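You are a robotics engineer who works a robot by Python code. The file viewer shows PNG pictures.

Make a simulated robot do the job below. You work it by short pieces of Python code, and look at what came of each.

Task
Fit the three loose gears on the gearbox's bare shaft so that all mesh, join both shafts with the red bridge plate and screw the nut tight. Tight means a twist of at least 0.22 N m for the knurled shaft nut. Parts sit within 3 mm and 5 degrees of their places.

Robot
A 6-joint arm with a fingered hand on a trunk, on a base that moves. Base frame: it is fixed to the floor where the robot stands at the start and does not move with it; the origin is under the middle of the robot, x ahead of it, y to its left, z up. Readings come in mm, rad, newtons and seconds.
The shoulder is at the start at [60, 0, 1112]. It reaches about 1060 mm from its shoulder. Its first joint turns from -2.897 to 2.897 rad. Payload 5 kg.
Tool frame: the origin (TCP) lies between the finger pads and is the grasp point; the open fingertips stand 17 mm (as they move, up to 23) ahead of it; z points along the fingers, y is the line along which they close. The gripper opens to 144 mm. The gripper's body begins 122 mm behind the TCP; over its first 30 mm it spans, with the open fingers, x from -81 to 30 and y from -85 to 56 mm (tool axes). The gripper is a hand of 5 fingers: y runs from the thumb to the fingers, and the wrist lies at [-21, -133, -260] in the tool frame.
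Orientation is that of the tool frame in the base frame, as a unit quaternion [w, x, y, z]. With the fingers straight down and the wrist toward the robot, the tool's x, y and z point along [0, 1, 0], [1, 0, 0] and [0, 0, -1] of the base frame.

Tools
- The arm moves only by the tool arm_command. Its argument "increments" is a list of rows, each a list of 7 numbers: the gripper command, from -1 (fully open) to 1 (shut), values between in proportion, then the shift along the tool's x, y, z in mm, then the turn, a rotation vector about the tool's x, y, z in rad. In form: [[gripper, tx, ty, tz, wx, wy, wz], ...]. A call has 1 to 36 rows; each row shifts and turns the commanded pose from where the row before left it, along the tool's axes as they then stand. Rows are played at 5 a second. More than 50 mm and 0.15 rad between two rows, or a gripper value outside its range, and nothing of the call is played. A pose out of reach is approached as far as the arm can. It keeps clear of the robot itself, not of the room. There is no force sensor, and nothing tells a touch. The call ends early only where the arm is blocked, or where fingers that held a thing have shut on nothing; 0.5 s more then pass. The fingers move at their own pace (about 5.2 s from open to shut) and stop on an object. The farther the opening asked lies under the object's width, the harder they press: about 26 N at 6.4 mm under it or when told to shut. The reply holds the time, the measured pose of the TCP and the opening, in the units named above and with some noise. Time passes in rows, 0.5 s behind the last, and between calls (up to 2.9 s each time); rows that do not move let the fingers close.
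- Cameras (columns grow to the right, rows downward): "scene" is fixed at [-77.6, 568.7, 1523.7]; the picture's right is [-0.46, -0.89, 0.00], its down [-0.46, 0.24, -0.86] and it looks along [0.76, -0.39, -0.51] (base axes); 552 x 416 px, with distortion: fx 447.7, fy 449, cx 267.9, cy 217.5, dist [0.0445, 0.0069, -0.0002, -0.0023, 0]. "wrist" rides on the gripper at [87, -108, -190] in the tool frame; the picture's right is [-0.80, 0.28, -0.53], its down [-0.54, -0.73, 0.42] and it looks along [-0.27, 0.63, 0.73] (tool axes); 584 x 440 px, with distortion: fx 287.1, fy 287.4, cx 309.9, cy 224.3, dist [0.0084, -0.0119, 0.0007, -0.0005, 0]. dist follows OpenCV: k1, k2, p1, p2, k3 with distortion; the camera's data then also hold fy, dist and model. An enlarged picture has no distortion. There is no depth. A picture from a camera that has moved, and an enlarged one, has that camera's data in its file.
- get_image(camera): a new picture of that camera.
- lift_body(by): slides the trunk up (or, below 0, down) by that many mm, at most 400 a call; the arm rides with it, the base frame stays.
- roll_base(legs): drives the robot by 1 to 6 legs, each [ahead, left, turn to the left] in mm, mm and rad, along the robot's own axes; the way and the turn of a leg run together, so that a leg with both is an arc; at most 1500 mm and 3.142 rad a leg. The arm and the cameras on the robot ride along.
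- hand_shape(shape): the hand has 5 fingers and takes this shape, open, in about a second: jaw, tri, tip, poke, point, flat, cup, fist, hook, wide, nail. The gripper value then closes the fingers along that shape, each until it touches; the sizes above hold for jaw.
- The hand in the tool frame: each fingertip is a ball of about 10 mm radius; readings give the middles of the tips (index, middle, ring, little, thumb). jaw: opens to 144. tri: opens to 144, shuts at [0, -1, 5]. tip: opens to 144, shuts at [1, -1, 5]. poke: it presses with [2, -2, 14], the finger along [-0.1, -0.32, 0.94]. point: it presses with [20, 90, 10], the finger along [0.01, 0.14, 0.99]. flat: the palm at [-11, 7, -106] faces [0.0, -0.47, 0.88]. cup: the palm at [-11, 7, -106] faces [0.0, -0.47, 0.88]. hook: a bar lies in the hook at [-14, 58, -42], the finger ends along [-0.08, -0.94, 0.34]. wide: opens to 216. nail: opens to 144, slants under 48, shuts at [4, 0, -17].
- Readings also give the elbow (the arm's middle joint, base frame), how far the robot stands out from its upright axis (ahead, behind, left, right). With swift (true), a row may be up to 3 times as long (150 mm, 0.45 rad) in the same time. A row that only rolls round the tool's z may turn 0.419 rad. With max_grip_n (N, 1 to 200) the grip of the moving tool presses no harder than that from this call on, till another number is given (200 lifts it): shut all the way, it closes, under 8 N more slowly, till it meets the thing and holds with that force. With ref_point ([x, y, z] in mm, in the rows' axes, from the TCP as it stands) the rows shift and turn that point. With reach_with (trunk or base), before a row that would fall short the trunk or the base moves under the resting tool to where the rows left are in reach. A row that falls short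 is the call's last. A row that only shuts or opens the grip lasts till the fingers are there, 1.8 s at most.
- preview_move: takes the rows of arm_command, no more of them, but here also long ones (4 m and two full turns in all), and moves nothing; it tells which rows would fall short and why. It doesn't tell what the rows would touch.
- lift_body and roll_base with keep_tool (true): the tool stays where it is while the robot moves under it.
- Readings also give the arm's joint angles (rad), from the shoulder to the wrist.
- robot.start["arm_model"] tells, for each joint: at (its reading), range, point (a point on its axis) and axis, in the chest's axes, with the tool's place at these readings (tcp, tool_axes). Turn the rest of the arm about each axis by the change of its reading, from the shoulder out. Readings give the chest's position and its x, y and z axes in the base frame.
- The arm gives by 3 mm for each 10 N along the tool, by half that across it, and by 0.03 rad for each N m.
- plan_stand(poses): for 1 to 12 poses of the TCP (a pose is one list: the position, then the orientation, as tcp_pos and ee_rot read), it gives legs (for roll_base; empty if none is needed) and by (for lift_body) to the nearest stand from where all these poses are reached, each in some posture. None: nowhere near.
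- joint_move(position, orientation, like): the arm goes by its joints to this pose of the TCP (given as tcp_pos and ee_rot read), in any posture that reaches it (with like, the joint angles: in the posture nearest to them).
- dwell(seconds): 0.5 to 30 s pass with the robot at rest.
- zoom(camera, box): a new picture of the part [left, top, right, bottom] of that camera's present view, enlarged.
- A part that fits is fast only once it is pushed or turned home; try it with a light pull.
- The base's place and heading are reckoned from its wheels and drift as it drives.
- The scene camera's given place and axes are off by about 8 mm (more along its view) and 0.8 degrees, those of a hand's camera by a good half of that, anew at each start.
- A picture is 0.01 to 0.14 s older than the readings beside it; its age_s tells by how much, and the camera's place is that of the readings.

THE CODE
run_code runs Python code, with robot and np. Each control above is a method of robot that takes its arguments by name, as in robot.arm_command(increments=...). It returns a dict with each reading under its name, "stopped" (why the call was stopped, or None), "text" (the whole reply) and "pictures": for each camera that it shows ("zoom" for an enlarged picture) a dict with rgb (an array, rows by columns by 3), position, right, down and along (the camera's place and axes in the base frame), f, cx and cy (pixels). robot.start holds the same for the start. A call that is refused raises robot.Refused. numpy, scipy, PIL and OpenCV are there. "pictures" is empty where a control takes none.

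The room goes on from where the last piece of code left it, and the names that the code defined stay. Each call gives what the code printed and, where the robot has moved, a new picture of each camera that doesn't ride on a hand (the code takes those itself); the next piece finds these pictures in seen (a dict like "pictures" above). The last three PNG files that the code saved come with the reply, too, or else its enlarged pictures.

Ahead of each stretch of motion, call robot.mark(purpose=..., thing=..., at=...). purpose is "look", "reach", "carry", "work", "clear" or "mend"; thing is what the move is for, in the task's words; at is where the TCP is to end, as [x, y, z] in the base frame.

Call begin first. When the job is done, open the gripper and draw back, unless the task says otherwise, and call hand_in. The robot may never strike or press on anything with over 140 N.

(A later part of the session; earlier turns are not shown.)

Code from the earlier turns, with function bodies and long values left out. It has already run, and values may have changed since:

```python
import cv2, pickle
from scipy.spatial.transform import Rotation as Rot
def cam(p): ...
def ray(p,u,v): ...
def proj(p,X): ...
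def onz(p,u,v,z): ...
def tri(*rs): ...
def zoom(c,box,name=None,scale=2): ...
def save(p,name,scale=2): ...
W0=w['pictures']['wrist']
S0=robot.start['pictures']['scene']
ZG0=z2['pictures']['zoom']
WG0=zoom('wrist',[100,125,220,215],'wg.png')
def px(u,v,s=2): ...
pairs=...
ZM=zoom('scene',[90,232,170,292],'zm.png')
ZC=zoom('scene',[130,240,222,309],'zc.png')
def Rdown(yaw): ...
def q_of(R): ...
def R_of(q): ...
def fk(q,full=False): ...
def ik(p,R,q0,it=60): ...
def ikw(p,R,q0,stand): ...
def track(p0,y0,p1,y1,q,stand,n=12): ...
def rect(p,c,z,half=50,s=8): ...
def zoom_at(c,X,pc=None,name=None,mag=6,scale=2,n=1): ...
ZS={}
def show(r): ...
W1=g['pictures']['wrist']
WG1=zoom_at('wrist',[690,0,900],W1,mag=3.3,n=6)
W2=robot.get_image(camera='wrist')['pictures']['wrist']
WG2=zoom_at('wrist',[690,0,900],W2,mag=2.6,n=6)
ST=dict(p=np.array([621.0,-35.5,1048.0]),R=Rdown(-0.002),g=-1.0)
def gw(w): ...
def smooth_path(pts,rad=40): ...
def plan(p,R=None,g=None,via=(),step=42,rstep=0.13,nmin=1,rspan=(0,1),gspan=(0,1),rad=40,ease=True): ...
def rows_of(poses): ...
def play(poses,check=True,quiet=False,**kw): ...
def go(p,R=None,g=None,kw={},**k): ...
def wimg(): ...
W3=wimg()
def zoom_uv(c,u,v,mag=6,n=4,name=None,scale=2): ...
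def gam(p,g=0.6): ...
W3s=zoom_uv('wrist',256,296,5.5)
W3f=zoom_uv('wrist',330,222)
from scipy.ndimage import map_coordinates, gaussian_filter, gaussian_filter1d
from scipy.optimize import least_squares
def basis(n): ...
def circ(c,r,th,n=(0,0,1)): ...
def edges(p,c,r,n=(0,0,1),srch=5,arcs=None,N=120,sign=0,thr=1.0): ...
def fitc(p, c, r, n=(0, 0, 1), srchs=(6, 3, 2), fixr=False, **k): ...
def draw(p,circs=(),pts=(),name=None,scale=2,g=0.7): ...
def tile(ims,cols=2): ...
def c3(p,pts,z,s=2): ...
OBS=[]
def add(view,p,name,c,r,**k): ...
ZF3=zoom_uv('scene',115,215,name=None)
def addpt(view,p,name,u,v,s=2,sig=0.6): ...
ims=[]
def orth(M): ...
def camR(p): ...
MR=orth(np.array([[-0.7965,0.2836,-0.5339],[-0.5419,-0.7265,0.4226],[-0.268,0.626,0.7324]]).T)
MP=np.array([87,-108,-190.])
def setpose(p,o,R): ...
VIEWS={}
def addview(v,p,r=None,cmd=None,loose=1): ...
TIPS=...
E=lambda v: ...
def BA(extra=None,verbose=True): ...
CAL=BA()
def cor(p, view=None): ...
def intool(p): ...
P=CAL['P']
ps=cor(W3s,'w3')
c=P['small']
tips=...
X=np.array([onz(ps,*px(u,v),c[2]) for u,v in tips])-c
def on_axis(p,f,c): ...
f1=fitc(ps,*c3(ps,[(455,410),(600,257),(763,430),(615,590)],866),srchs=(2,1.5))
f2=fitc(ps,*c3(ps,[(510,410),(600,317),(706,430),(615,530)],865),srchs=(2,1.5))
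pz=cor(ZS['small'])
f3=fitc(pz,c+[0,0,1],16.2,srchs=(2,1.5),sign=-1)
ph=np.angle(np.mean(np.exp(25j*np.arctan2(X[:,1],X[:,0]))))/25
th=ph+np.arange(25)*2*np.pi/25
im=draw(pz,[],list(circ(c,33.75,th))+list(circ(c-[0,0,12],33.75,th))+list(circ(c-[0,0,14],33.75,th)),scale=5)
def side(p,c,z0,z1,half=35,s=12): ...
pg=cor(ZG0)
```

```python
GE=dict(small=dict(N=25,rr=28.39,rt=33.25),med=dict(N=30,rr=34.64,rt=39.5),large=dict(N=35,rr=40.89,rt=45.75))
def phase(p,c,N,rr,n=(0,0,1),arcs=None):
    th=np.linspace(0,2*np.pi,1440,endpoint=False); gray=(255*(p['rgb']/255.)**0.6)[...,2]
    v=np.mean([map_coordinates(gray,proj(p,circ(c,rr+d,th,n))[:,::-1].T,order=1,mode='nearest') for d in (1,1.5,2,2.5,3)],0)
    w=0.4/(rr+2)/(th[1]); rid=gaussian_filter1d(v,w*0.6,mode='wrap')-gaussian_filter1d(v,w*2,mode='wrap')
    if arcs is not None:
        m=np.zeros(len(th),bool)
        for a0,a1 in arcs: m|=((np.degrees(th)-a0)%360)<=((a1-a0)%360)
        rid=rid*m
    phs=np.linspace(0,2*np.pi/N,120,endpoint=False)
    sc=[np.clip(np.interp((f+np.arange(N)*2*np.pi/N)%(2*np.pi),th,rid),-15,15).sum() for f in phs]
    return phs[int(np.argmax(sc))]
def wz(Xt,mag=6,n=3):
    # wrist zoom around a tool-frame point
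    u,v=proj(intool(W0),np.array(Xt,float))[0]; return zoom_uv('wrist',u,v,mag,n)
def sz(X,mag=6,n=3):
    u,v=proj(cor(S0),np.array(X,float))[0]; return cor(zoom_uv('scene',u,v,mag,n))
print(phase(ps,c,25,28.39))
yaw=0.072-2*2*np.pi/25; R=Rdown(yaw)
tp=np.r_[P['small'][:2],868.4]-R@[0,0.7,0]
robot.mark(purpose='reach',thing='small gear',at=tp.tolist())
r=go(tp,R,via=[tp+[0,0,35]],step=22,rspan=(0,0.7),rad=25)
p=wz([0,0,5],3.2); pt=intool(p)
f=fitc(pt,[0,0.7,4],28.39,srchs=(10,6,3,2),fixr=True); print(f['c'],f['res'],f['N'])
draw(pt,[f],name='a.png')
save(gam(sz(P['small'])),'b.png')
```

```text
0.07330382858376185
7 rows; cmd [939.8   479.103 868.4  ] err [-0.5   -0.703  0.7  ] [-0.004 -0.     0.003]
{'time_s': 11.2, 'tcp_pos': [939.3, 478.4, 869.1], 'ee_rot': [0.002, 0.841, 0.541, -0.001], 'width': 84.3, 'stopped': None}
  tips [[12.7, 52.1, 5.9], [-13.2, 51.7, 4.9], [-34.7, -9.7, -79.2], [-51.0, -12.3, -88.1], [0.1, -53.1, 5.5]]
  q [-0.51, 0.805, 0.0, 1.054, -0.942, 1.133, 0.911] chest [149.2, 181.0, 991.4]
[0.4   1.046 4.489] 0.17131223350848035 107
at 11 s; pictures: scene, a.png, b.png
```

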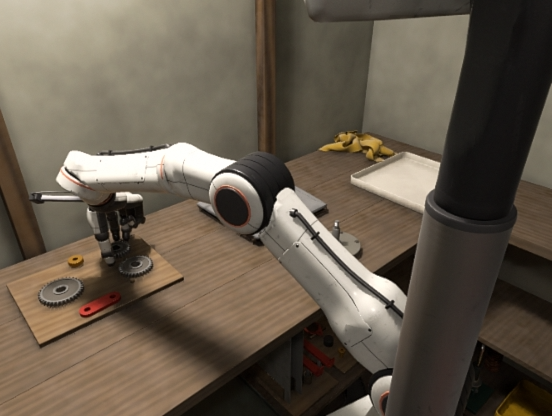

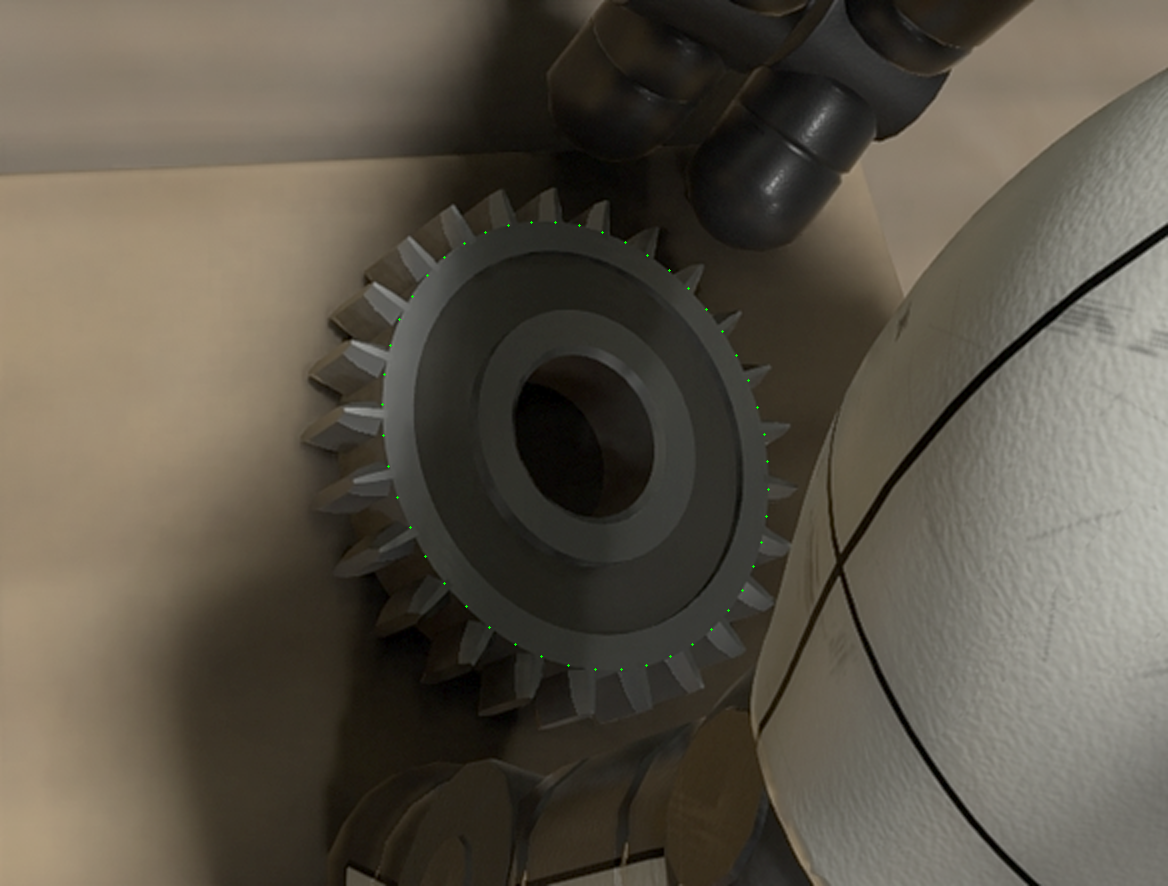

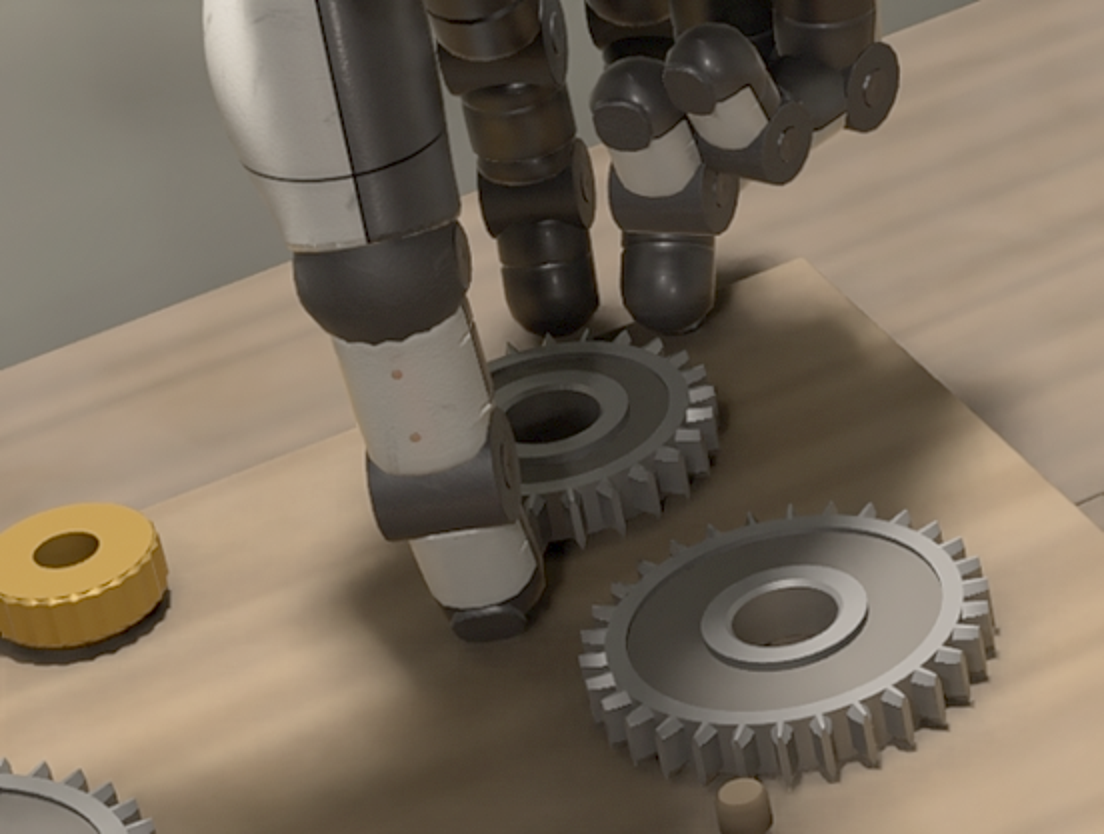

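```python
def fit5(p,c,r,n=(0,0,1),srchs=(6,3,2),hub=True,**k):
    # full pose (centre, normal) of a gear's top from rim and hub circles; 'up' is the side facing the camera
    c=np.array(c,float); n=np.array(n,float)
    up=np.sign((p['position']-c)@n)
    cs=[(r,0.0),(r-4.0,0.0),(16.02,0.9)] if hub else [(r,0.0)]
    cs=[cs[0],cs[2]] if hub else cs
    for s in srchs:
        Es=[edges(p,c+up*h*n,rr,n,s,**k) for rr,h in cs]
        def f(x):
            n2=n+[x[3],x[4],0]; n2/=np.linalg.norm(n2)
            return np.concatenate([np.sum((proj(p,circ(c+x[:3]+up*h*n2,rr,th,n2))-e)*nn,1) for (rr,h),(th,e,nn) in zip(cs,Es)])
        o=least_squares(f,np.zeros(5),loss='cauchy',f_scale=0.15*s,x_scale=[1,1,1,.01,.01]); c=c+o.x[:3]; n=n+[o.x[3],o.x[4],0]; n/=np.linalg.norm(n)
    return dict(c=c,r=r,n=n,res=np.median(np.abs(o.fun)),N=len(o.fun))
f0=fit5(pt,f['c'],28.39,srchs=(2,2)); print('before',f0)
W4s=p; addview('w4',p,r['tcp_pos'],ST['p']); add('w4',p,'small',tri(ray(p,*proj(pt,f['c'])[0]),(p['position']*[0,0,0]+onz(p,*proj(pt,f['c'])[0],870),np.array([1.,0,0])))[0],28.39,srchs=(4,2))
robot.mark(purpose='reach',thing='small gear',at=(tp-[0,0,0.6]).tolist())
r=play([(tp-[0,0,0.6],R,gw(72)),(tp-[0,0,0.6],R,gw(52)),(tp-[0,0,0.6],R,gw(52))],max_grip_n=20)
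p=wz([0,0,5],3.2); pt=intool(p)
f=fitc(pt,f['c'],28.39,srchs=(10,6,3,2),fixr=True); f1=fit5(pt,f['c'],28.39,srchs=(3,2)); print(f1)
draw(pt,[f1],name='a.png')
save(gam(sz(P['small'])),'b.png')
```

```text
before {'c': array([0.592, 0.804, 4.062]), 'r': 28.39, 'n': array([ 0.006, -0.004,  1.   ]), 'res': np.float64(0.08855164048917935), 'N': 226}
w4 small [942.551 479.374 870.   ] 28.31 0.18 102
3 rows; cmd [939.8   479.103 867.8  ] err [ 1.8   -0.703  2.8  ] [-0.002 -0.001  0.003]
{'time_s': 12.7, 'tcp_pos': [941.6, 478.4, 870.6], 'ee_rot': [0.001, 0.841, 0.541, 0.0], 'width': 59.5, 'stopped': None}
  tips [[12.9, 40.2, 4.9], [-12.9, 40.2, 4.9], [-35.2, -8.8, -89.9], [-52.6, -10.1, -98.4], [1.1, -39.3, 4.1]]
  q [-0.51, 0.806, 0.0, 1.049, -0.941, 1.133, 0.911] chest [149.2, 180.9, 991.4]
{'c': array([0.179, 1.259, 3.967]), 'r': 28.39, 'n': array([ 0.004, -0.004,  1.   ]), 'res': np.float64(0.10115725822812272), 'N': 231}
at 13 s; pictures: scene, a.png, b.png
```

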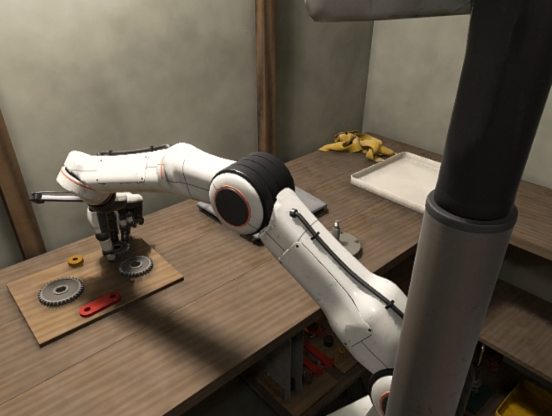

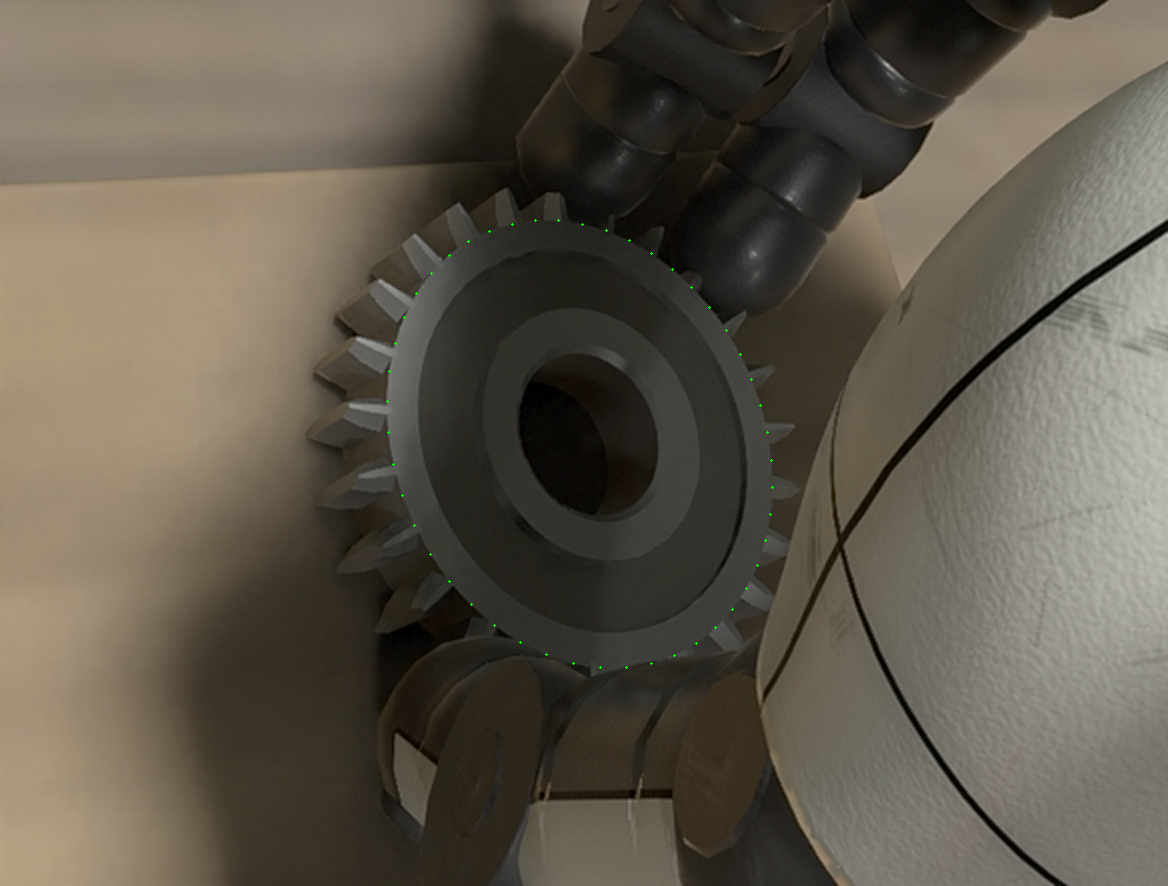

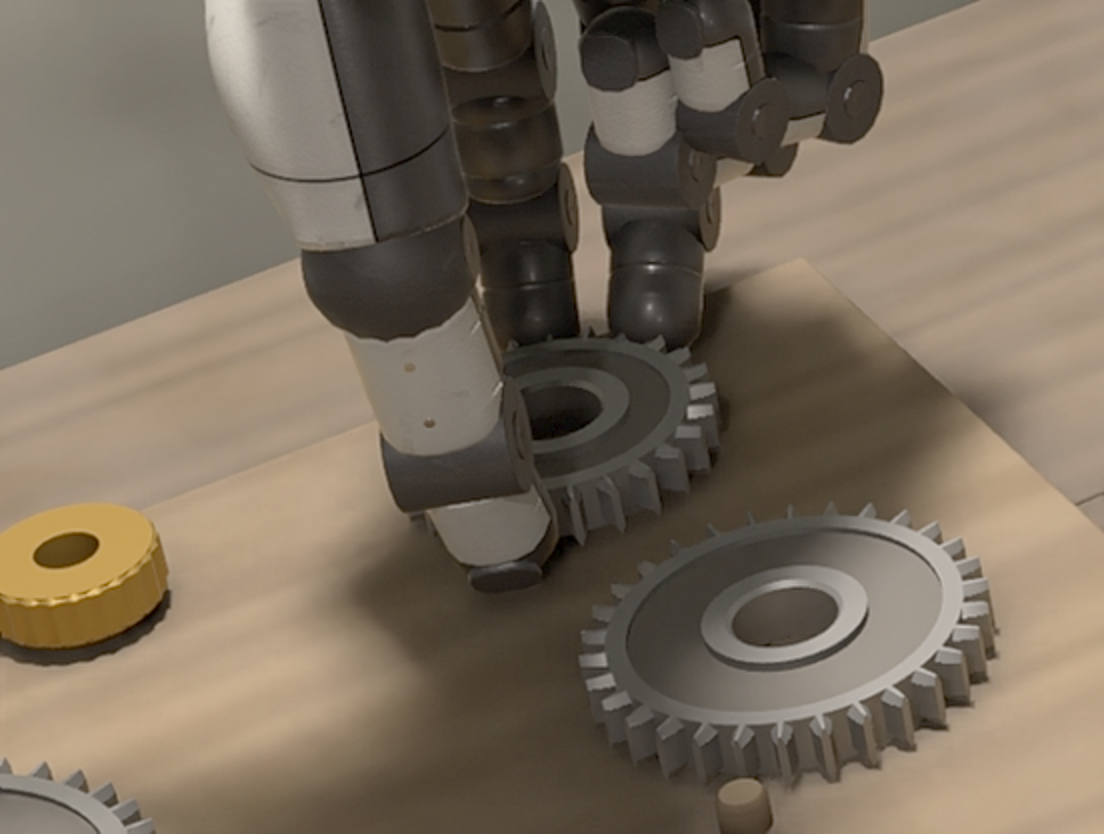

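```python
def toolpose(p):
    Rt=camR(p)@MR.T; return p['position']-Rt@MP,Rt
print('tool by camera pose',toolpose(W4s)[0],toolpose(p)[0])
SH=P['bare'].copy(); FX=P['fix'].copy()
robot.mark(purpose='carry',thing='small gear',at=[SH[0],SH[1],882])
r=go(tp+[0,0,30],step=10)
p=wz([0,0,5],3.2); pt=intool(p); print(toolpose(p)[0])
f=fitc(pt,f['c'],28.39,srchs=(10,6,3,2),fixr=True); f1=fit5(pt,f['c'],28.39,srchs=(4,3,2)); print(f1)
draw(pt,[f1],name='a.png')
# tooth phases of the fixed stack
ims=[]
for v,pp in (('w1',WG1),('w2',WG2)):
    q=cor(pp,v); pts=[]
    for N,z in ((21,877.9),(16,891.9),(11,905.9)):
        rr=N*1.25-2.86; cc=np.r_[FX[:2],z]; ph=phase(q,cc,N,rr,arcs=[(70,290)]); print(v,N,ph)
        pts+=list(circ(cc,rr+4.85,ph+np.arange(N)*2*np.pi/N))
    ims.append(draw(q,[],pts,scale=5)[650:1400,750:1500])
save(tile(ims),'b.png',1)
```

```text
tool by camera pose [940.514 477.877 868.64 ] [940.866 478.124 868.263]
6 rows; cmd [939.8   479.103 898.4  ] err [ 0.7   -1.303 -0.7  ] [-0.004 -0.     0.003]
{'time_s': 14.3, 'tcp_pos': [940.5, 477.8, 897.7], 'ee_rot': [0.002, 0.841, 0.541, -0.001], 'width': 58.3, 'stopped': None}
  tips [[12.6, 38.7, 5.4], [-12.9, 40.2, 4.9], [-35.6, -6.0, -93.1], [-52.1, -7.4, -99.7], [0.1, -39.1, 4.0]]
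  q [-0.51, 0.787, 0.0, 1.012, -0.937, 1.19, 0.852] chest [149.4, 181.0, 991.4]
[940.176 478.108 896.774]
{'c': array([-0.183,  0.86 ,  4.916]), 'r': 28.39, 'n': array([-0.011,  0.001,  1.   ]), 'res': np.float64(0.10749059918149598), 'N': 226}
w1 21 0.10970641012535787
w1 16 0.17998707911191522
w1 11 0.3189192542280548
w2 21 0.117186392633905
w2 16 0.19307704850187268
w2 11 0.34271919857343197
at 14 s; pictures: scene, a.png, b.png
```

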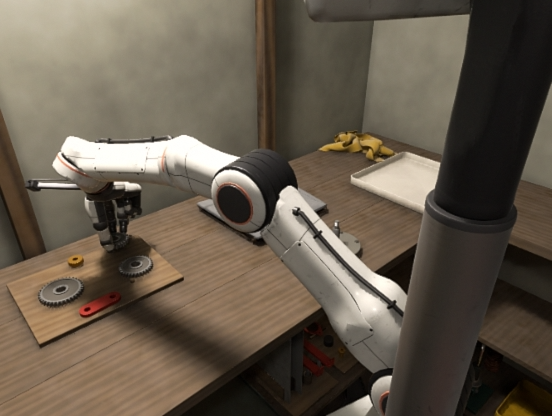

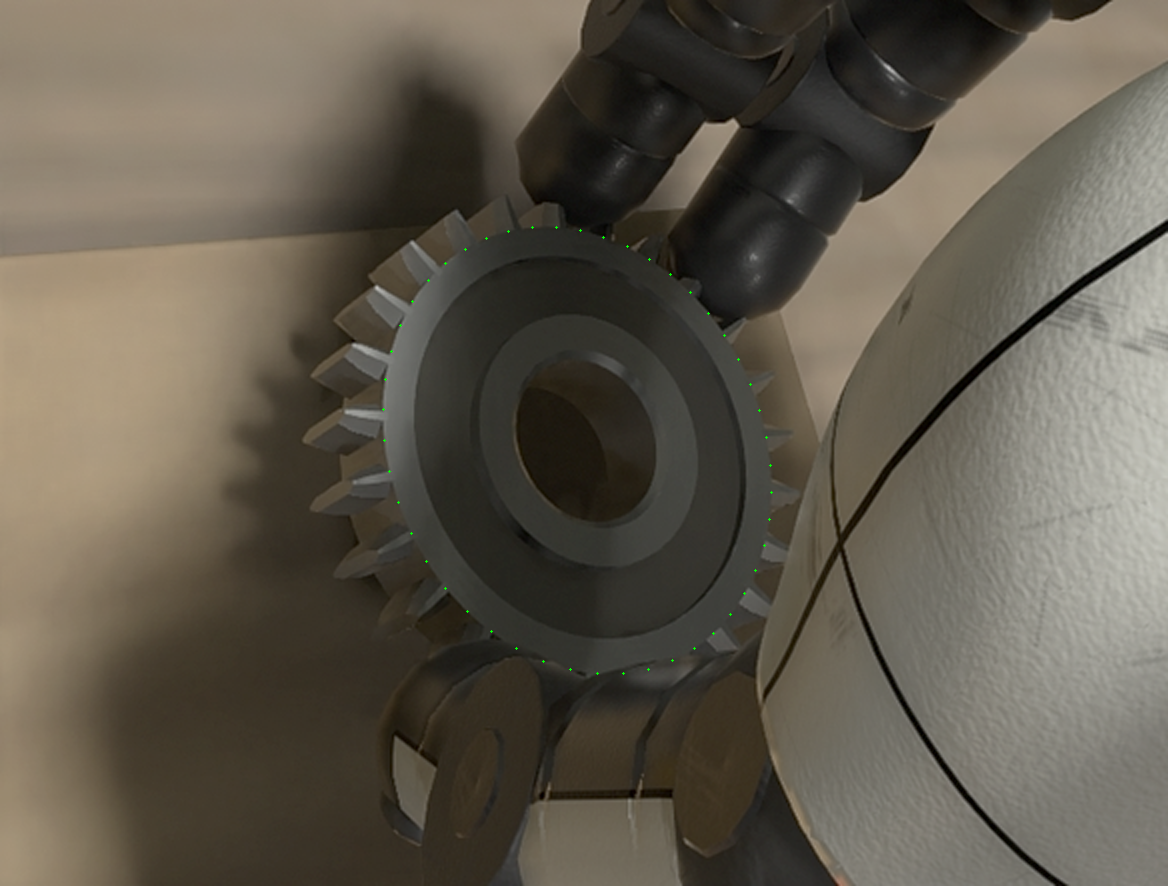

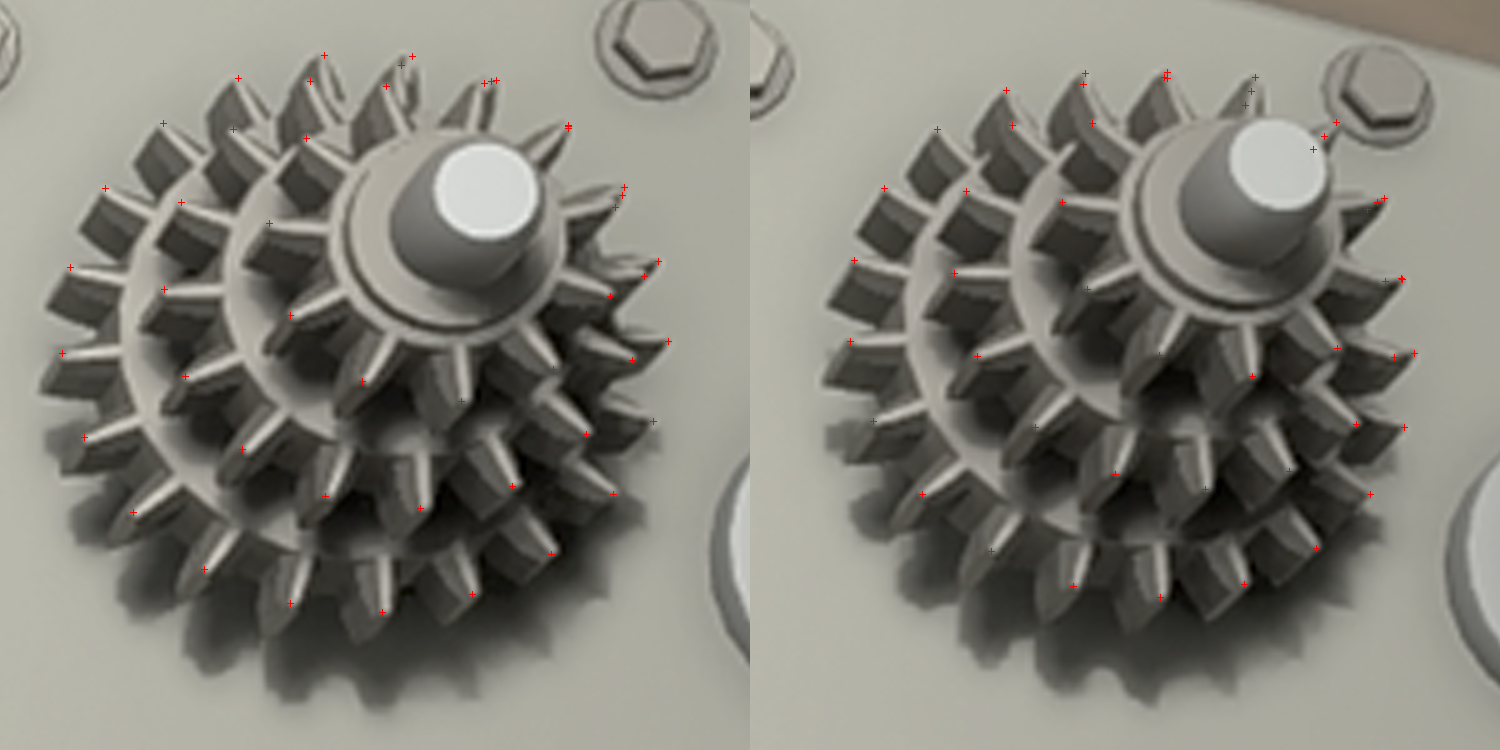

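```python
AF=np.arctan2(*(FX-SH)[1::-1]); print(AF)
def gear_in_tool(k,c0,n0=(0,0,1),mag=None):
    G_=GE[k]; p=wz(c0,mag or {'small':4,'med':3.4,'large':3.0}[k]); pt=intool(p)
    f=fitc(pt,c0,G_['rr'],n0,srchs=(10,6,3,2),fixr=True); f=fit5(pt,f['c'],G_['rr'],n0,srchs=(4,3,2))
    f['ph']=phase(pt,f['c'],G_['N'],G_['rr'],f['n']); f['pt']=pt; f['p']=p
    print(k,'in tool',f['c'],f['n'],'ph',round(f['ph'],4),'res',round(f['res'],2),f['N']); return f
def mesh_yaw(k,ph,near,gap=None):
    # a tooth at tool angle ph lies at world angle yaw+pi/2-ph
    pit=2*np.pi/GE[k]['N']; y=(AF if gap is None else gap)-pit/2-np.pi/2+ph
    return y+np.round((near-y)/pit)*pit
H=gear_in_tool('small',f1['c'])
y=mesh_yaw('small',H['ph'],0.15); print(y); R=Rdown(y)
tp2=np.r_[SH[:2],962]-R@[H['c'][0],H['c'][1],0]
r=go(tp2,R,via=[[935,465,975],tp2+[8,25,18]],step=36,rspan=(0.1,0.9))
H=gear_in_tool('small',H['c'])
W5=wimg(); save(W5,'a.png'); draw(H['pt'],[H],name='b.png'); Z5=sz(SH); save(gam(Z5),'c.png')
```

```text
1.7650756510764096
small in tool [-0.179  0.862  4.899] [-0.011  0.001  1.   ] ph 0.0901 res 0.11 220
0.1586746075408288
20 rows; cmd [702.623 -26.08  962.   ] err [-0.623  0.68   0.3  ] [-0.002  0.004 -0.003]
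{'time_s': 19.4, 'tcp_pos': [702.0, -25.4, 962.3], 'ee_rot': [-0.001, 0.65, 0.76, -0.002], 'width': 58.6, 'stopped': None}
  tips [[12.6, 38.7, 5.4], [-11.9, 38.9, 5.8], [-35.6, -6.0, -93.1], [-52.1, -7.4, -99.7], [0.4, -38.9, 3.7]]
  q [0.59, 0.024, 0.0, 1.941, 0.38, 0.906, -1.349] chest [149.1, 179.7, 992.4]
small in tool [-0.244  0.632  4.861] [-0.018  0.004  1.   ] ph 0.0754 res 0.08 219
at 19 s; pictures: scene, a.png, b.png, c.png
```

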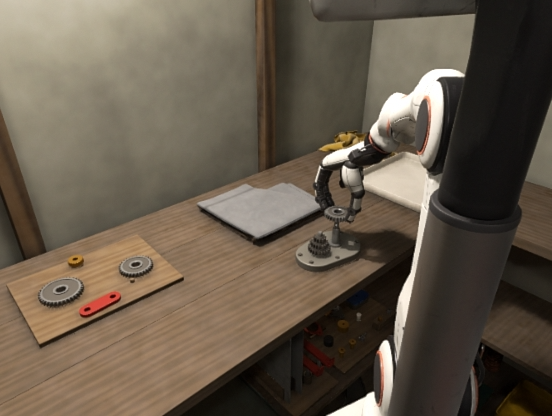

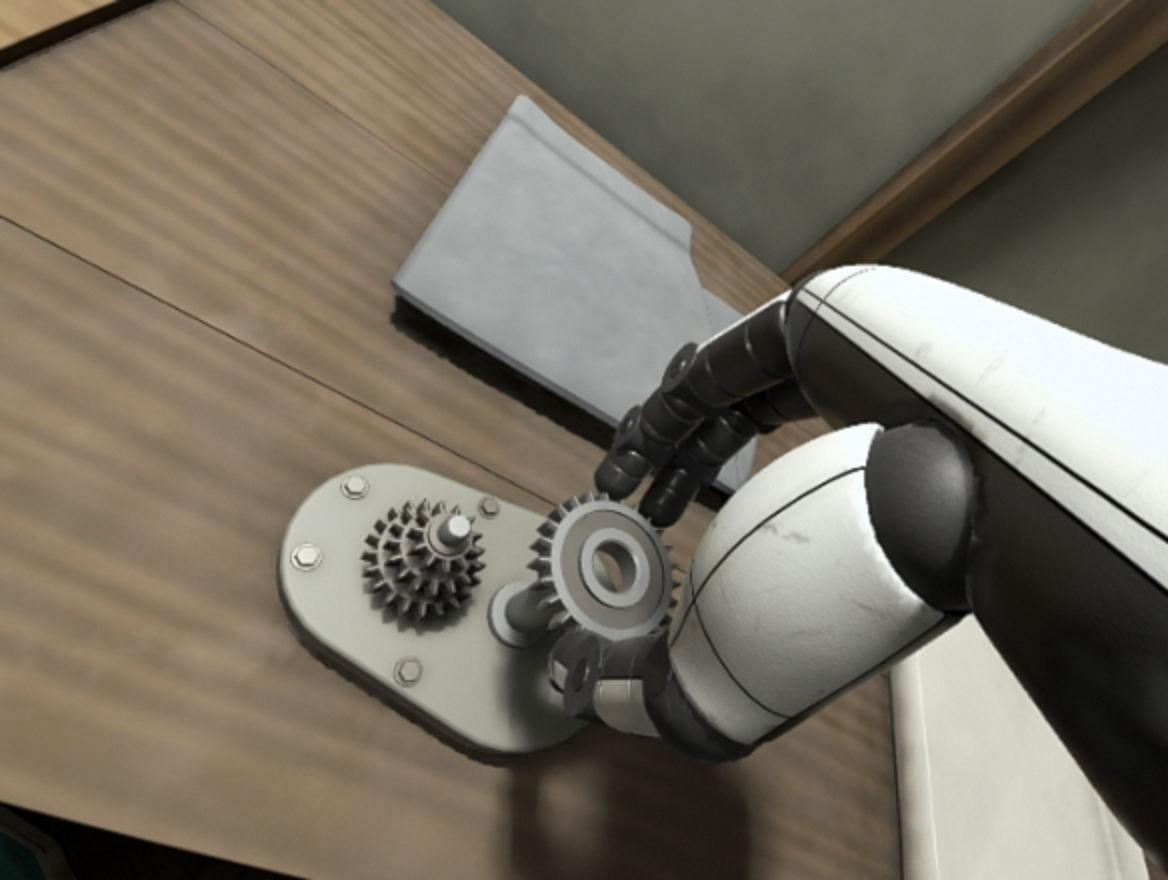

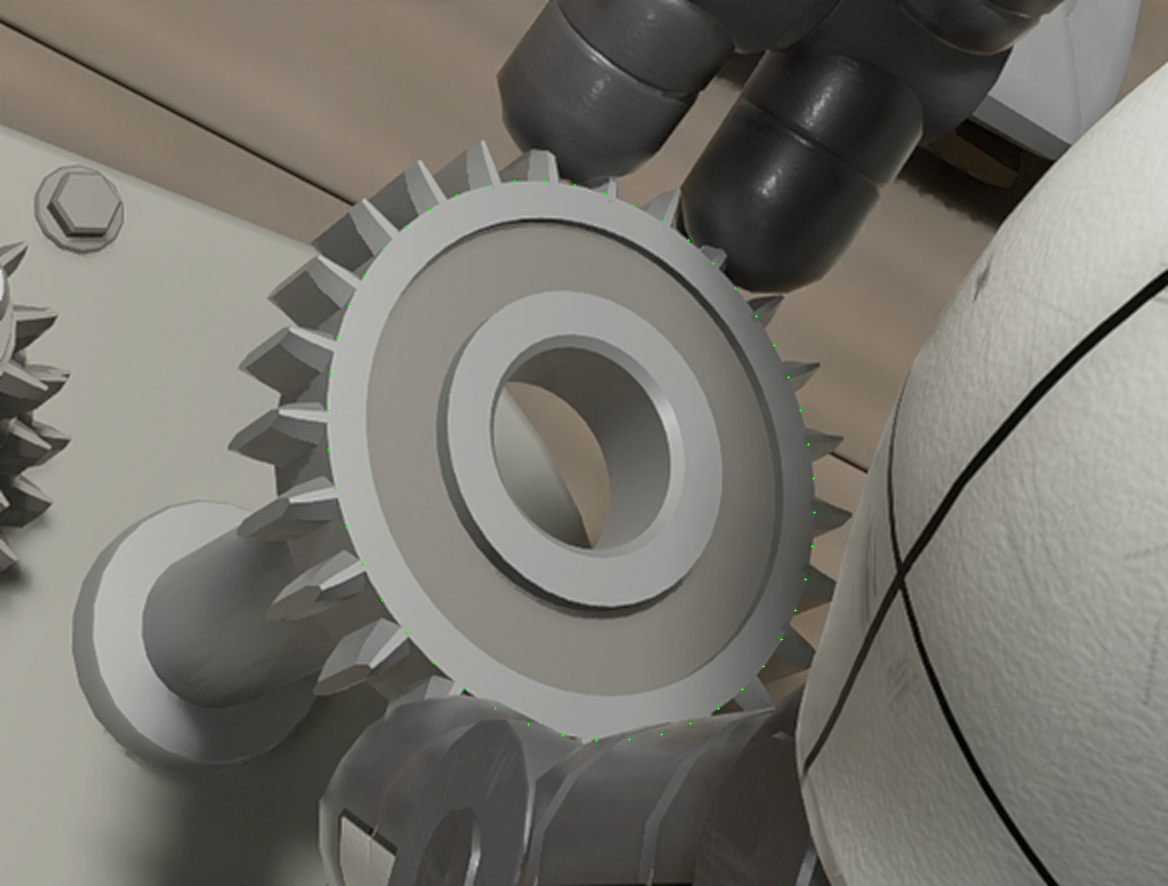

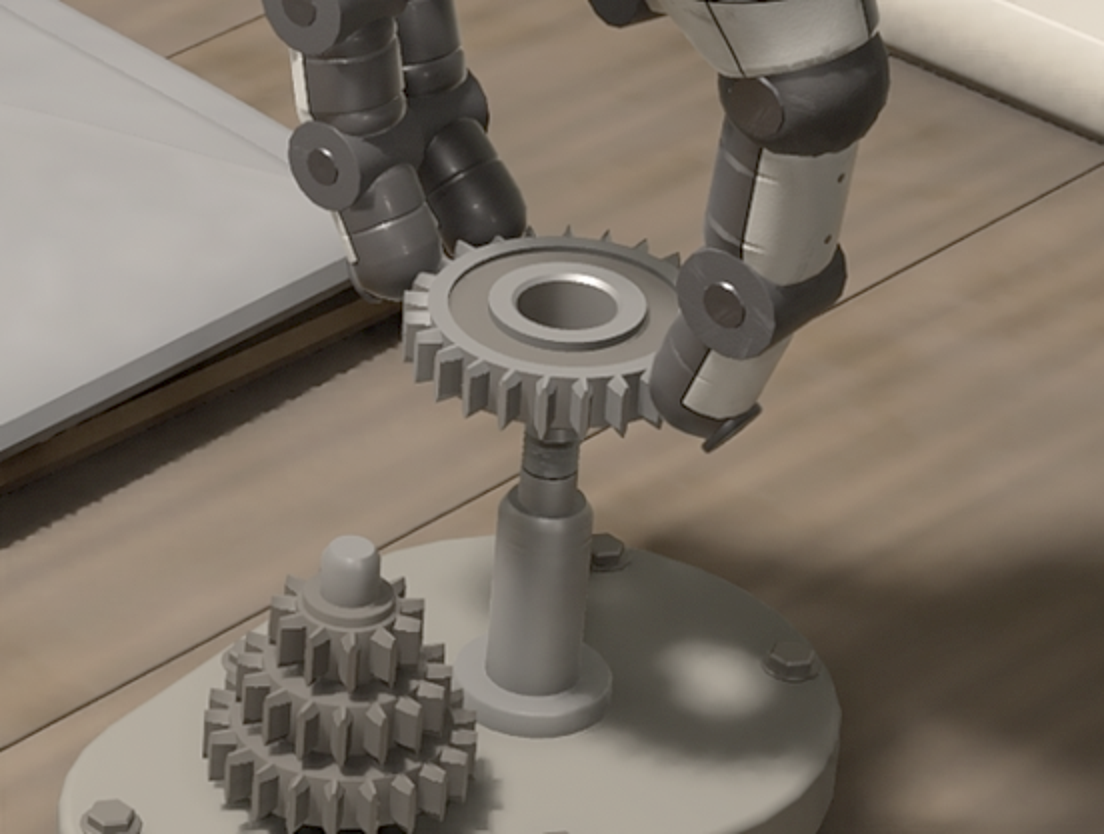

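```python
def circ(c,r,th,n=(0,0,1)):
    a,b,_=basis(n); rr=r(th)[:,None] if callable(r) else r
    return np.array(c)+rr*(np.cos(th)[:,None]*a+np.sin(th)[:,None]*b)
def hexr(ap,ph): return lambda th: ap/np.cos((th-ph)%(np.pi/3)-np.pi/6)
def fithex(p,c,ap=3.9,ph=None,srchs=(2.5,1.5,1.2)):
    best=None
    for ph0 in ([ph] if ph is not None else np.arange(6)*np.pi/18):
        c1=np.array(c,float); a=ap; f0=ph0
        for s in srchs:
            th,e,nn=edges(p,c1,hexr(a,f0),srch=s,N=72,sign=-1)
            if len(th)<10: break
            o=least_squares(lambda x: np.sum((proj(p,circ(c1+[x[0],x[1],0],hexr(a+x[2],f0+x[3]),th))-e)*nn,1),[0,0,0,0.],loss='cauchy',f_scale=0.3)
            c1=c1+[o.x[0],o.x[1],0]; a+=o.x[2]; f0+=o.x[3]
        else:
            sc=(np.abs(o.fun)<0.25).sum()
            if best is None or sc>best['sc']: best=dict(c=c1,ap=a,ph=f0%(np.pi/3),sc=sc,r=hexr(a,f0),uv=proj(p,c1)[0])
    return best
W5g=zoom_uv('wrist',212,287,3.6,4)
q=cor(W5g); HX={}; fs=[]
addview('w5',W5g,r['tcp_pos'],ST['p'])
for b,(u,v) in dict(b1=(356,484),b2=(306,555),b3=(409,670),b6=(490,506)).items():
    c0=onz(cor(W5),*px(u,v),P[b][2]); f=fithex(q,c0,srchs=(4,2.5,1.5,1.2)); HX[b]=f; fs.append(f); print(b,f['c']-P[b],f['ap'],f['ph'],f['sc'])
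f=fitc(q,FX,4.56,srchs=(6,3,1.5)); fs.append(f); print(f['c']-FX,f['r'])
f=fitc(q,P['collar'],16.5,srchs=(4,2,1.5),arcs=[(30,230)]); fs.append(f); print(f['c']-P['collar'],f['r'])
draw(q,fs,name='a.png',scale=2.5)
fs5=fitc(Z5,[SH[0],SH[1],957],28.39,srchs=(4,3,2),sign=-1); print(fs5['c'],fs5['r'],fs5['res']); print(fit5(Z5,fs5['c'],28.39,srchs=(2,1.5),sign=-1))
```

```text
b1 [ 0.361 -0.035  0.   ] 3.7921808342864454 0.20413926378995878 69
b2 [0.459 0.034 0.   ] 3.8183297011773356 0.20384931975723225 72
b3 [0.583 0.177 0.   ] 3.8129813603359524 0.1993067647458209 69
b6 [0.322 0.284 0.   ] 3.780110965983312 0.21039115064168484 55
[0.101 0.268 0.   ] 4.5025019380887334
[0.19  0.407 0.   ] 16.437440159670555
[701.959 -25.223 957.   ] 28.884931455873986 0.3764805758239777
{'c': array([700.745, -24.955, 957.743]), 'r': 28.39, 'n': array([-0.006,  0.023,  1.   ]), 'res': np.float64(0.09737454800062736), 'N': 194}
at 19 s; pictures: a.png
```

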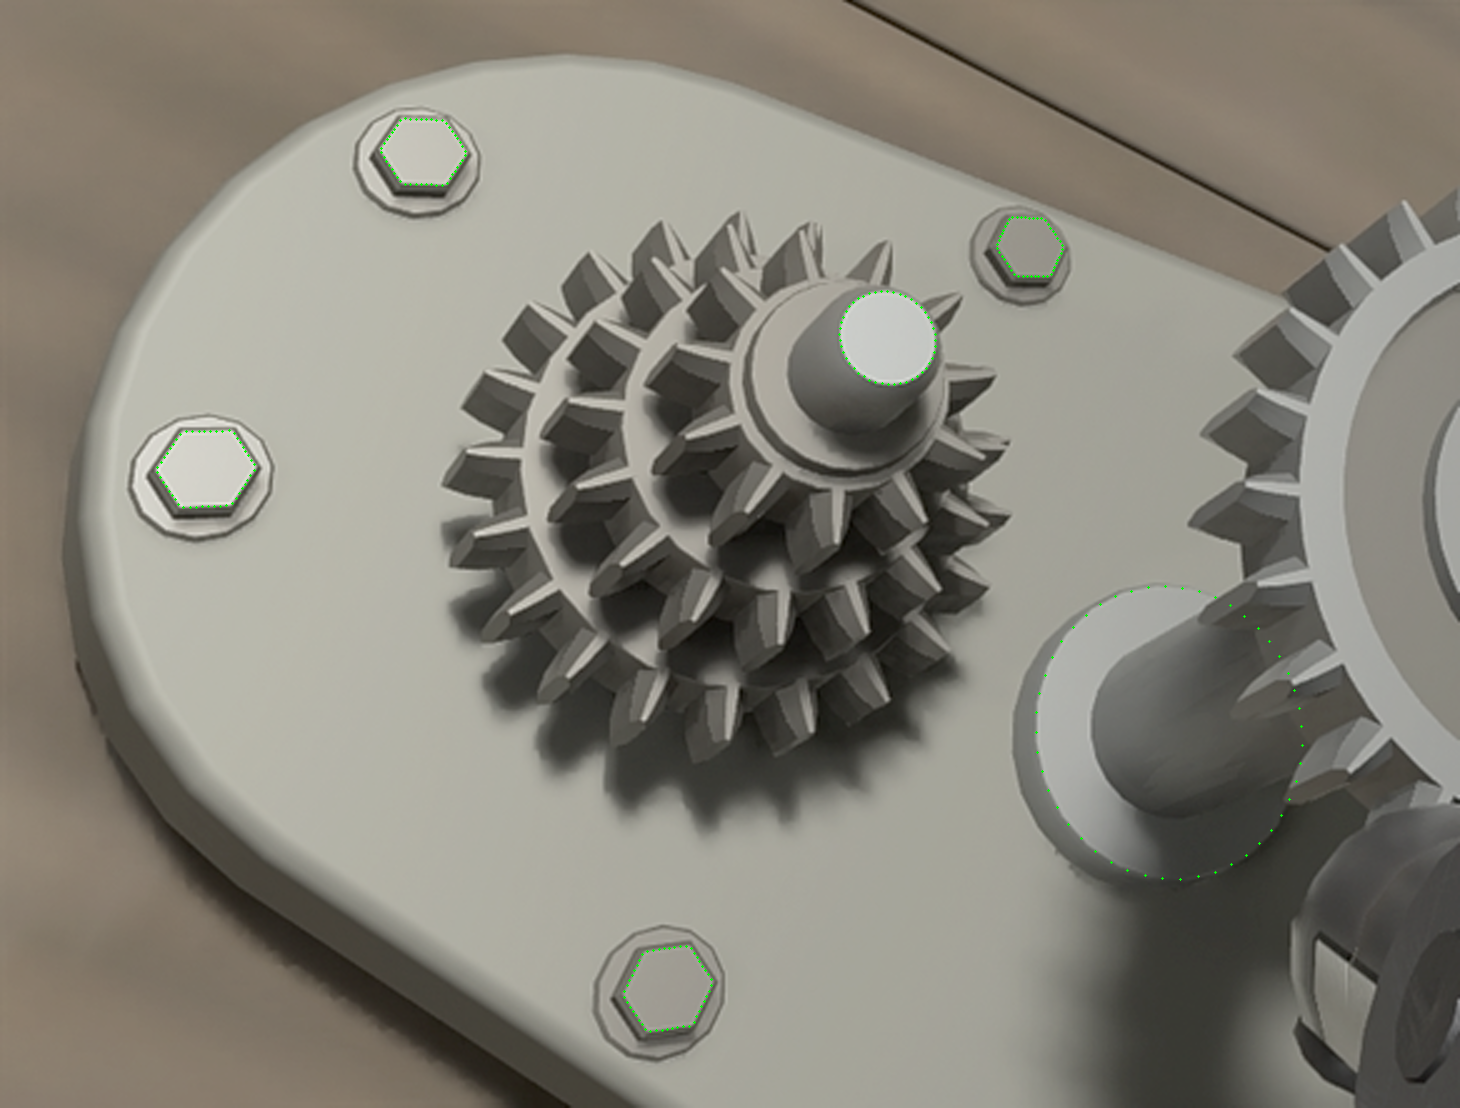

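```python
def addraw(view,p,name,f,sig=0.25):
    OBS[:]=[o for o in OBS if not(o['view']==view and o['name']==name)]
    o=dict(view=view,p=p,name=name,uv=f['uv'],c=f['c'],sig=sig)
    if 'k' in f: o.update(k=f['k'],r=f['r'])
    OBS.append(o)
for v,pp,bs in (('s',ZG0,'1234'),('w0',WG0,'123456'),('w1',WG1,'123456'),('w2',WG2,'123456'),('w5',W5g,'1236')):
    q=cor(pp,v) if v!='w5' else cor(pp)
    for b in bs:
        f=fithex(q,P['b'+b],3.8,0.2)
        if f and f['sc']>30 and abs(f['ap']-3.8)<0.15: addraw(v,pp,'b'+b,f,0.3)
        else: print('skip',v,b,f and (f['sc'],f['ap']))
q=cor(W5g)
addraw('w5',W5g,'fix',fitc(q,FX,4.56,srchs=(6,3,1.5))); addraw('w5',W5g,'collar',fitc(q,P['collar'],16.5,srchs=(4,2,1.5),arcs=[(30,230)]))
q=cor(H['p']); t_,R_=toolpose(H['p'])
addraw('w5',H['p'],'held5',fitc(q,t_+R_@H['c'],28.39,-R_@H['n'],srchs=(2,1.5)))
addraw('s',Z5,'held5',fitc(Z5,fs5['c'],28.39,-R_@H['n'],srchs=(3,2,1.5),sign=-1))
def extra(P): return np.array([(np.linalg.norm((P('bare')-P('fix'))[:2])-57.5)/0.03])
CAL=BA(extra); P=CAL['P']; SH=P['bare'].copy(); FX=P['fix'].copy()
print(P['held5']-SH, CAL['tool']['w5'][0], CAL['tool']['w4'][0])
```

```text
skip s 3 (np.int64(30), np.float64(4.034548223295337))
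   big w2 c1 [0.005 0.852] 0
   tip w3 ri [-0.605 -0.33  -0.173  0.261  0.278]
   tip w3 rm [ 0.388  0.263 -0.012 -0.127 -0.141]
   tip s rm [ 0.283  0.036 -0.156 -0.191 -0.321]
   tip s ri [ 0.1    0.416 -0.001]
cost 22.253737993487604 215
m [-1.0219, -0.9543, 5.7163, 0.0012, 0.0026, -0.0039] +- [0.417 0.686 0.59 ]
s [6.4159, -5.0419, -11.4901, -0.0002, -0.0049, 0.002] +- [1.57  2.069 1.492]
ri [10.2626] +- [0.355]
rm [9.774] +- [0.291]
rt [11.0] +- [1.]
w0 [-0.6846, -1.1104, -0.1839, -0.0007, 0.0007, -0.0008] +- [0.666 0.615 0.41 ]
w1 [0.1915, -0.2008, -0.0878, 0.0002, -0.0003, 0.0002] +- [0.377 0.369 0.372]
w2 [-0.1409, 0.3306, 0.2664, -0.0002, -0.0003, 0.0004] +- [0.344 0.341 0.342]
w3 [0.2118, -0.0873, 0.1372, -0.0003, -0.0002, -0.0005] +- [0.39  0.373 0.382]
w4 [-0.1991, -0.0061, -0.0115, -0.0, 0.0, -0.0] +- [0.39  0.399 0.42 ]
w5 [-0.0587, 0.039, -0.0748, 0.0007, 0.0001, -0.0] +- [0.34  0.318 0.336]
Pb1 [703.8845, 78.8949, 862.494] +- [0.709 0.371 0.733]
Pb2 [664.5977, 71.0694, 862.4943] +- [0.694 0.387 0.733]
Pb3 [651.5261, 3.046, 862.5053] +- [0.668 0.393 0.734]
Pb4 [686.6679, -81.7177, 862.4949] +- [0.682 0.411 0.734]
Pb5 [741.4221, -70.7477, 862.4829] +- [0.702 0.411 0.734]
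Pb6 [741.8972, 21.1078, 862.4993] +- [0.704 0.375 0.735]
Pbare [704.1301, -25.9759, 928.884] +- [0.671 0.367 0.708]
rbare [4.9788] +- [0.068]
Pc1 [767.758, 360.1914, 850.1038] +- [1.004 0.547 0.76 ]
Pc2 [1000.3745, 413.2885, 850.1023] +- [0.751 0.566 0.759]
Pcollar [704.1459, -25.9985, 865.012] +- [0.672 0.373 0.743]
rcollar [16.504] +- [0.06]
Pfix [692.9413, 30.4357, 919.7755] +- [0.692 0.365 0.74 ]
rfix [4.5446] +- [0.05]
Pheld5 [702.9793, -25.7486, 956.654] +- [0.73  0.407 0.793]
rheld5 [28.3627] +- [0.084]
Plarge [832.1552, 617.1163, 864.4163] +- [0.74  0.542 0.623]
rlarge [40.909] +- [0.086]
Pmed [847.5796, 450.6875, 864.4123] +- [0.594 0.452 0.618]
rmed [34.6232] +- [0.075]
Pnut [932.9715, 574.9777, 867.3813] +- [0.678 0.51  0.652]
rnut [6.313] +- [0.049]
Psmall [940.7606, 478.4875, 864.4144] +- [0.592 0.452 0.619]
rsmall [28.3802] +- [0.061]
[-1.151  0.227 27.77 ] [702.395 -25.648 961.365] [939.672 478.454 868.702]
at 19 s; pictures: none, as the robot has not moved
```

```python
def localize(names=('b1','b2','b3','b6','fix'),verbose=True):
    w=wimg(); t,R=toolpose(w); q=cor(w); obs=[]
    for n in names:
        u,v=proj(q,P[n])[0]
        if not(8<u<576 and 8<v<432): continue
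        p=zoom_uv('wrist',u,v,5,2); pc=cor(p)
        try:
            if n[1].isdigit():
                f=fithex(pc,P[n],3.8,0.2,srchs=(6,4,2.5,1.5,1.2))
                if not(f and f['sc']>30 and abs(f['ap']-3.8)<0.12):
                    fl=[fithex(pc,P[n]+[dx,dy,0],3.8,0.2,srchs=(3,2,1.5,1.2)) for dx in (-1.2,0,1.2) for dy in (-1.2,0,1.2)]
                    fl=[f for f in fl if f and f['sc']>30 and abs(f['ap']-3.8)<0.12]
                    if not fl: continue
                    f=max(fl,key=lambda f:f['sc'])
            else:
                f=fitc(pc,P[n],CAL['r'][n],srchs=(8,4,2,1.5))
                if f['res']>0.2 or abs(f['r']-CAL['r'][n])>0.15: continue
        except Exception as ex: continue
        obs.append((n,p,f['uv']))
    def res(x):
        t2=t+x[:3]; R2=E(x[3:])@R
        return np.concatenate([x/[1,1,1,.001,.001,.001]]+[(proj(setpose(p,t2+R2@CAL['mp'],R2@CAL['mR']),P[n])[0]-uv)/0.3 for n,p,uv in obs])
    o=least_squares(res,np.zeros(6),x_scale=[1,1,1,.001,.001,.001],loss='soft_l1')
    t2=t+o.x[:3]; R2=E(o.x[3:])@R
    if verbose: print('localize',[n for n,_,_ in obs],'d',o.x[:3],'maxres',np.abs(o.fun[6:]).max().round(2) if obs else None,'tool-cmd',t2-ST['p'],Rot.from_matrix(R2@ST['R'].T).as_rotvec())
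    return t2,R2
def aim(H,t,R,target,dyaw=0,gain=1.0):
    # commanded pose that levels the held part and puts its top centre at target
    n=-R@H['n']; dR=E([0,0,dyaw])@E(gain*np.cross(n,[0,0,1.]))
    R2=dR@R; t2=np.array(target)-R2@H['c']
    print('part at',t+R@H['c']-[SH[0],SH[1],0],'up',n,'dyaw',round(dyaw,4))
    return ST['p']+(t2-t),dR@ST['R']
def yaw_of(R): return np.arctan2(R[1,1],R[0,1])
AF=np.arctan2(*(FX-SH)[1::-1])
t_,R_=localize(); H=gear_in_tool('small',H['c'],H['n'])
p2,R2=aim(H,t_,R_,[SH[0],SH[1],925],mesh_yaw('small',H['ph'],yaw_of(R_))-yaw_of(R_))
r=go(p2,R2,via=[p2+[0,0,22]],step=10,rspan=(0,0.5),rad=8)
t_,R_=localize(); H=gear_in_tool('small',H['c'],H['n'])
p2,R2=aim(H,t_,R_,[SH[0],SH[1],894],mesh_yaw('small',H['ph'],yaw_of(R_))-yaw_of(R_))
draw(H['pt'],[H],name='b.png'); Z=sz(SH-[0,0,20]); draw(Z,[dict(c=t_+R_@H['c'],r=28.39)],name='c.png')
```

```text
localize ['b1', 'b2', 'b3', 'b6', 'fix'] d [-0.267 -0.019  1.195] maxres 0.83 tool-cmd [-0.151  0.482 -0.784] [-0.002  0.005 -0.   ]
small in tool [-0.329  0.752  5.032] [-0.017  0.005  1.   ] ph 0.0942 res 0.08 219
part at [ -0.888   0.16  956.18 ] up [-0.003  0.019  1.   ] dyaw 0.0057
6 rows; cmd [703.526 -26.339 930.825] err [-1.226 -0.661 -0.425] [-0.001  0.005  0.001]
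{'time_s': 20.8, 'tcp_pos': [702.3, -27.0, 930.4], 'ee_rot': [-0.009, 0.646, 0.763, 0.004], 'width': 57.9, 'stopped': None}
  tips [[12.6, 38.7, 5.4], [-11.9, 38.9, 5.8], [-35.6, -6.0, -93.1], [-52.1, -7.4, -99.7], [0.4, -38.9, 3.7]]
  q [0.6, 0.07, 0.0, 1.97, 0.457, 0.866, -1.421] chest [149.2, 179.6, 992.4]
localize ['b1', 'b2', 'b3', 'b6', 'fix'] d [-0.197 -0.12   0.103] maxres 0.92 tool-cmd [-0.187  0.373 -0.93 ] [-0.001  0.005  0.003]
small in tool [-0.172  0.659  5.138] [-0.018  0.009  1.   ] ph 0.088 res 0.08 225
part at [ -0.155   0.043 924.752] up [-0.004 -0.002  1.   ] dyaw -0.0096
at 21 s; pictures: scene, b.png, c.png
```

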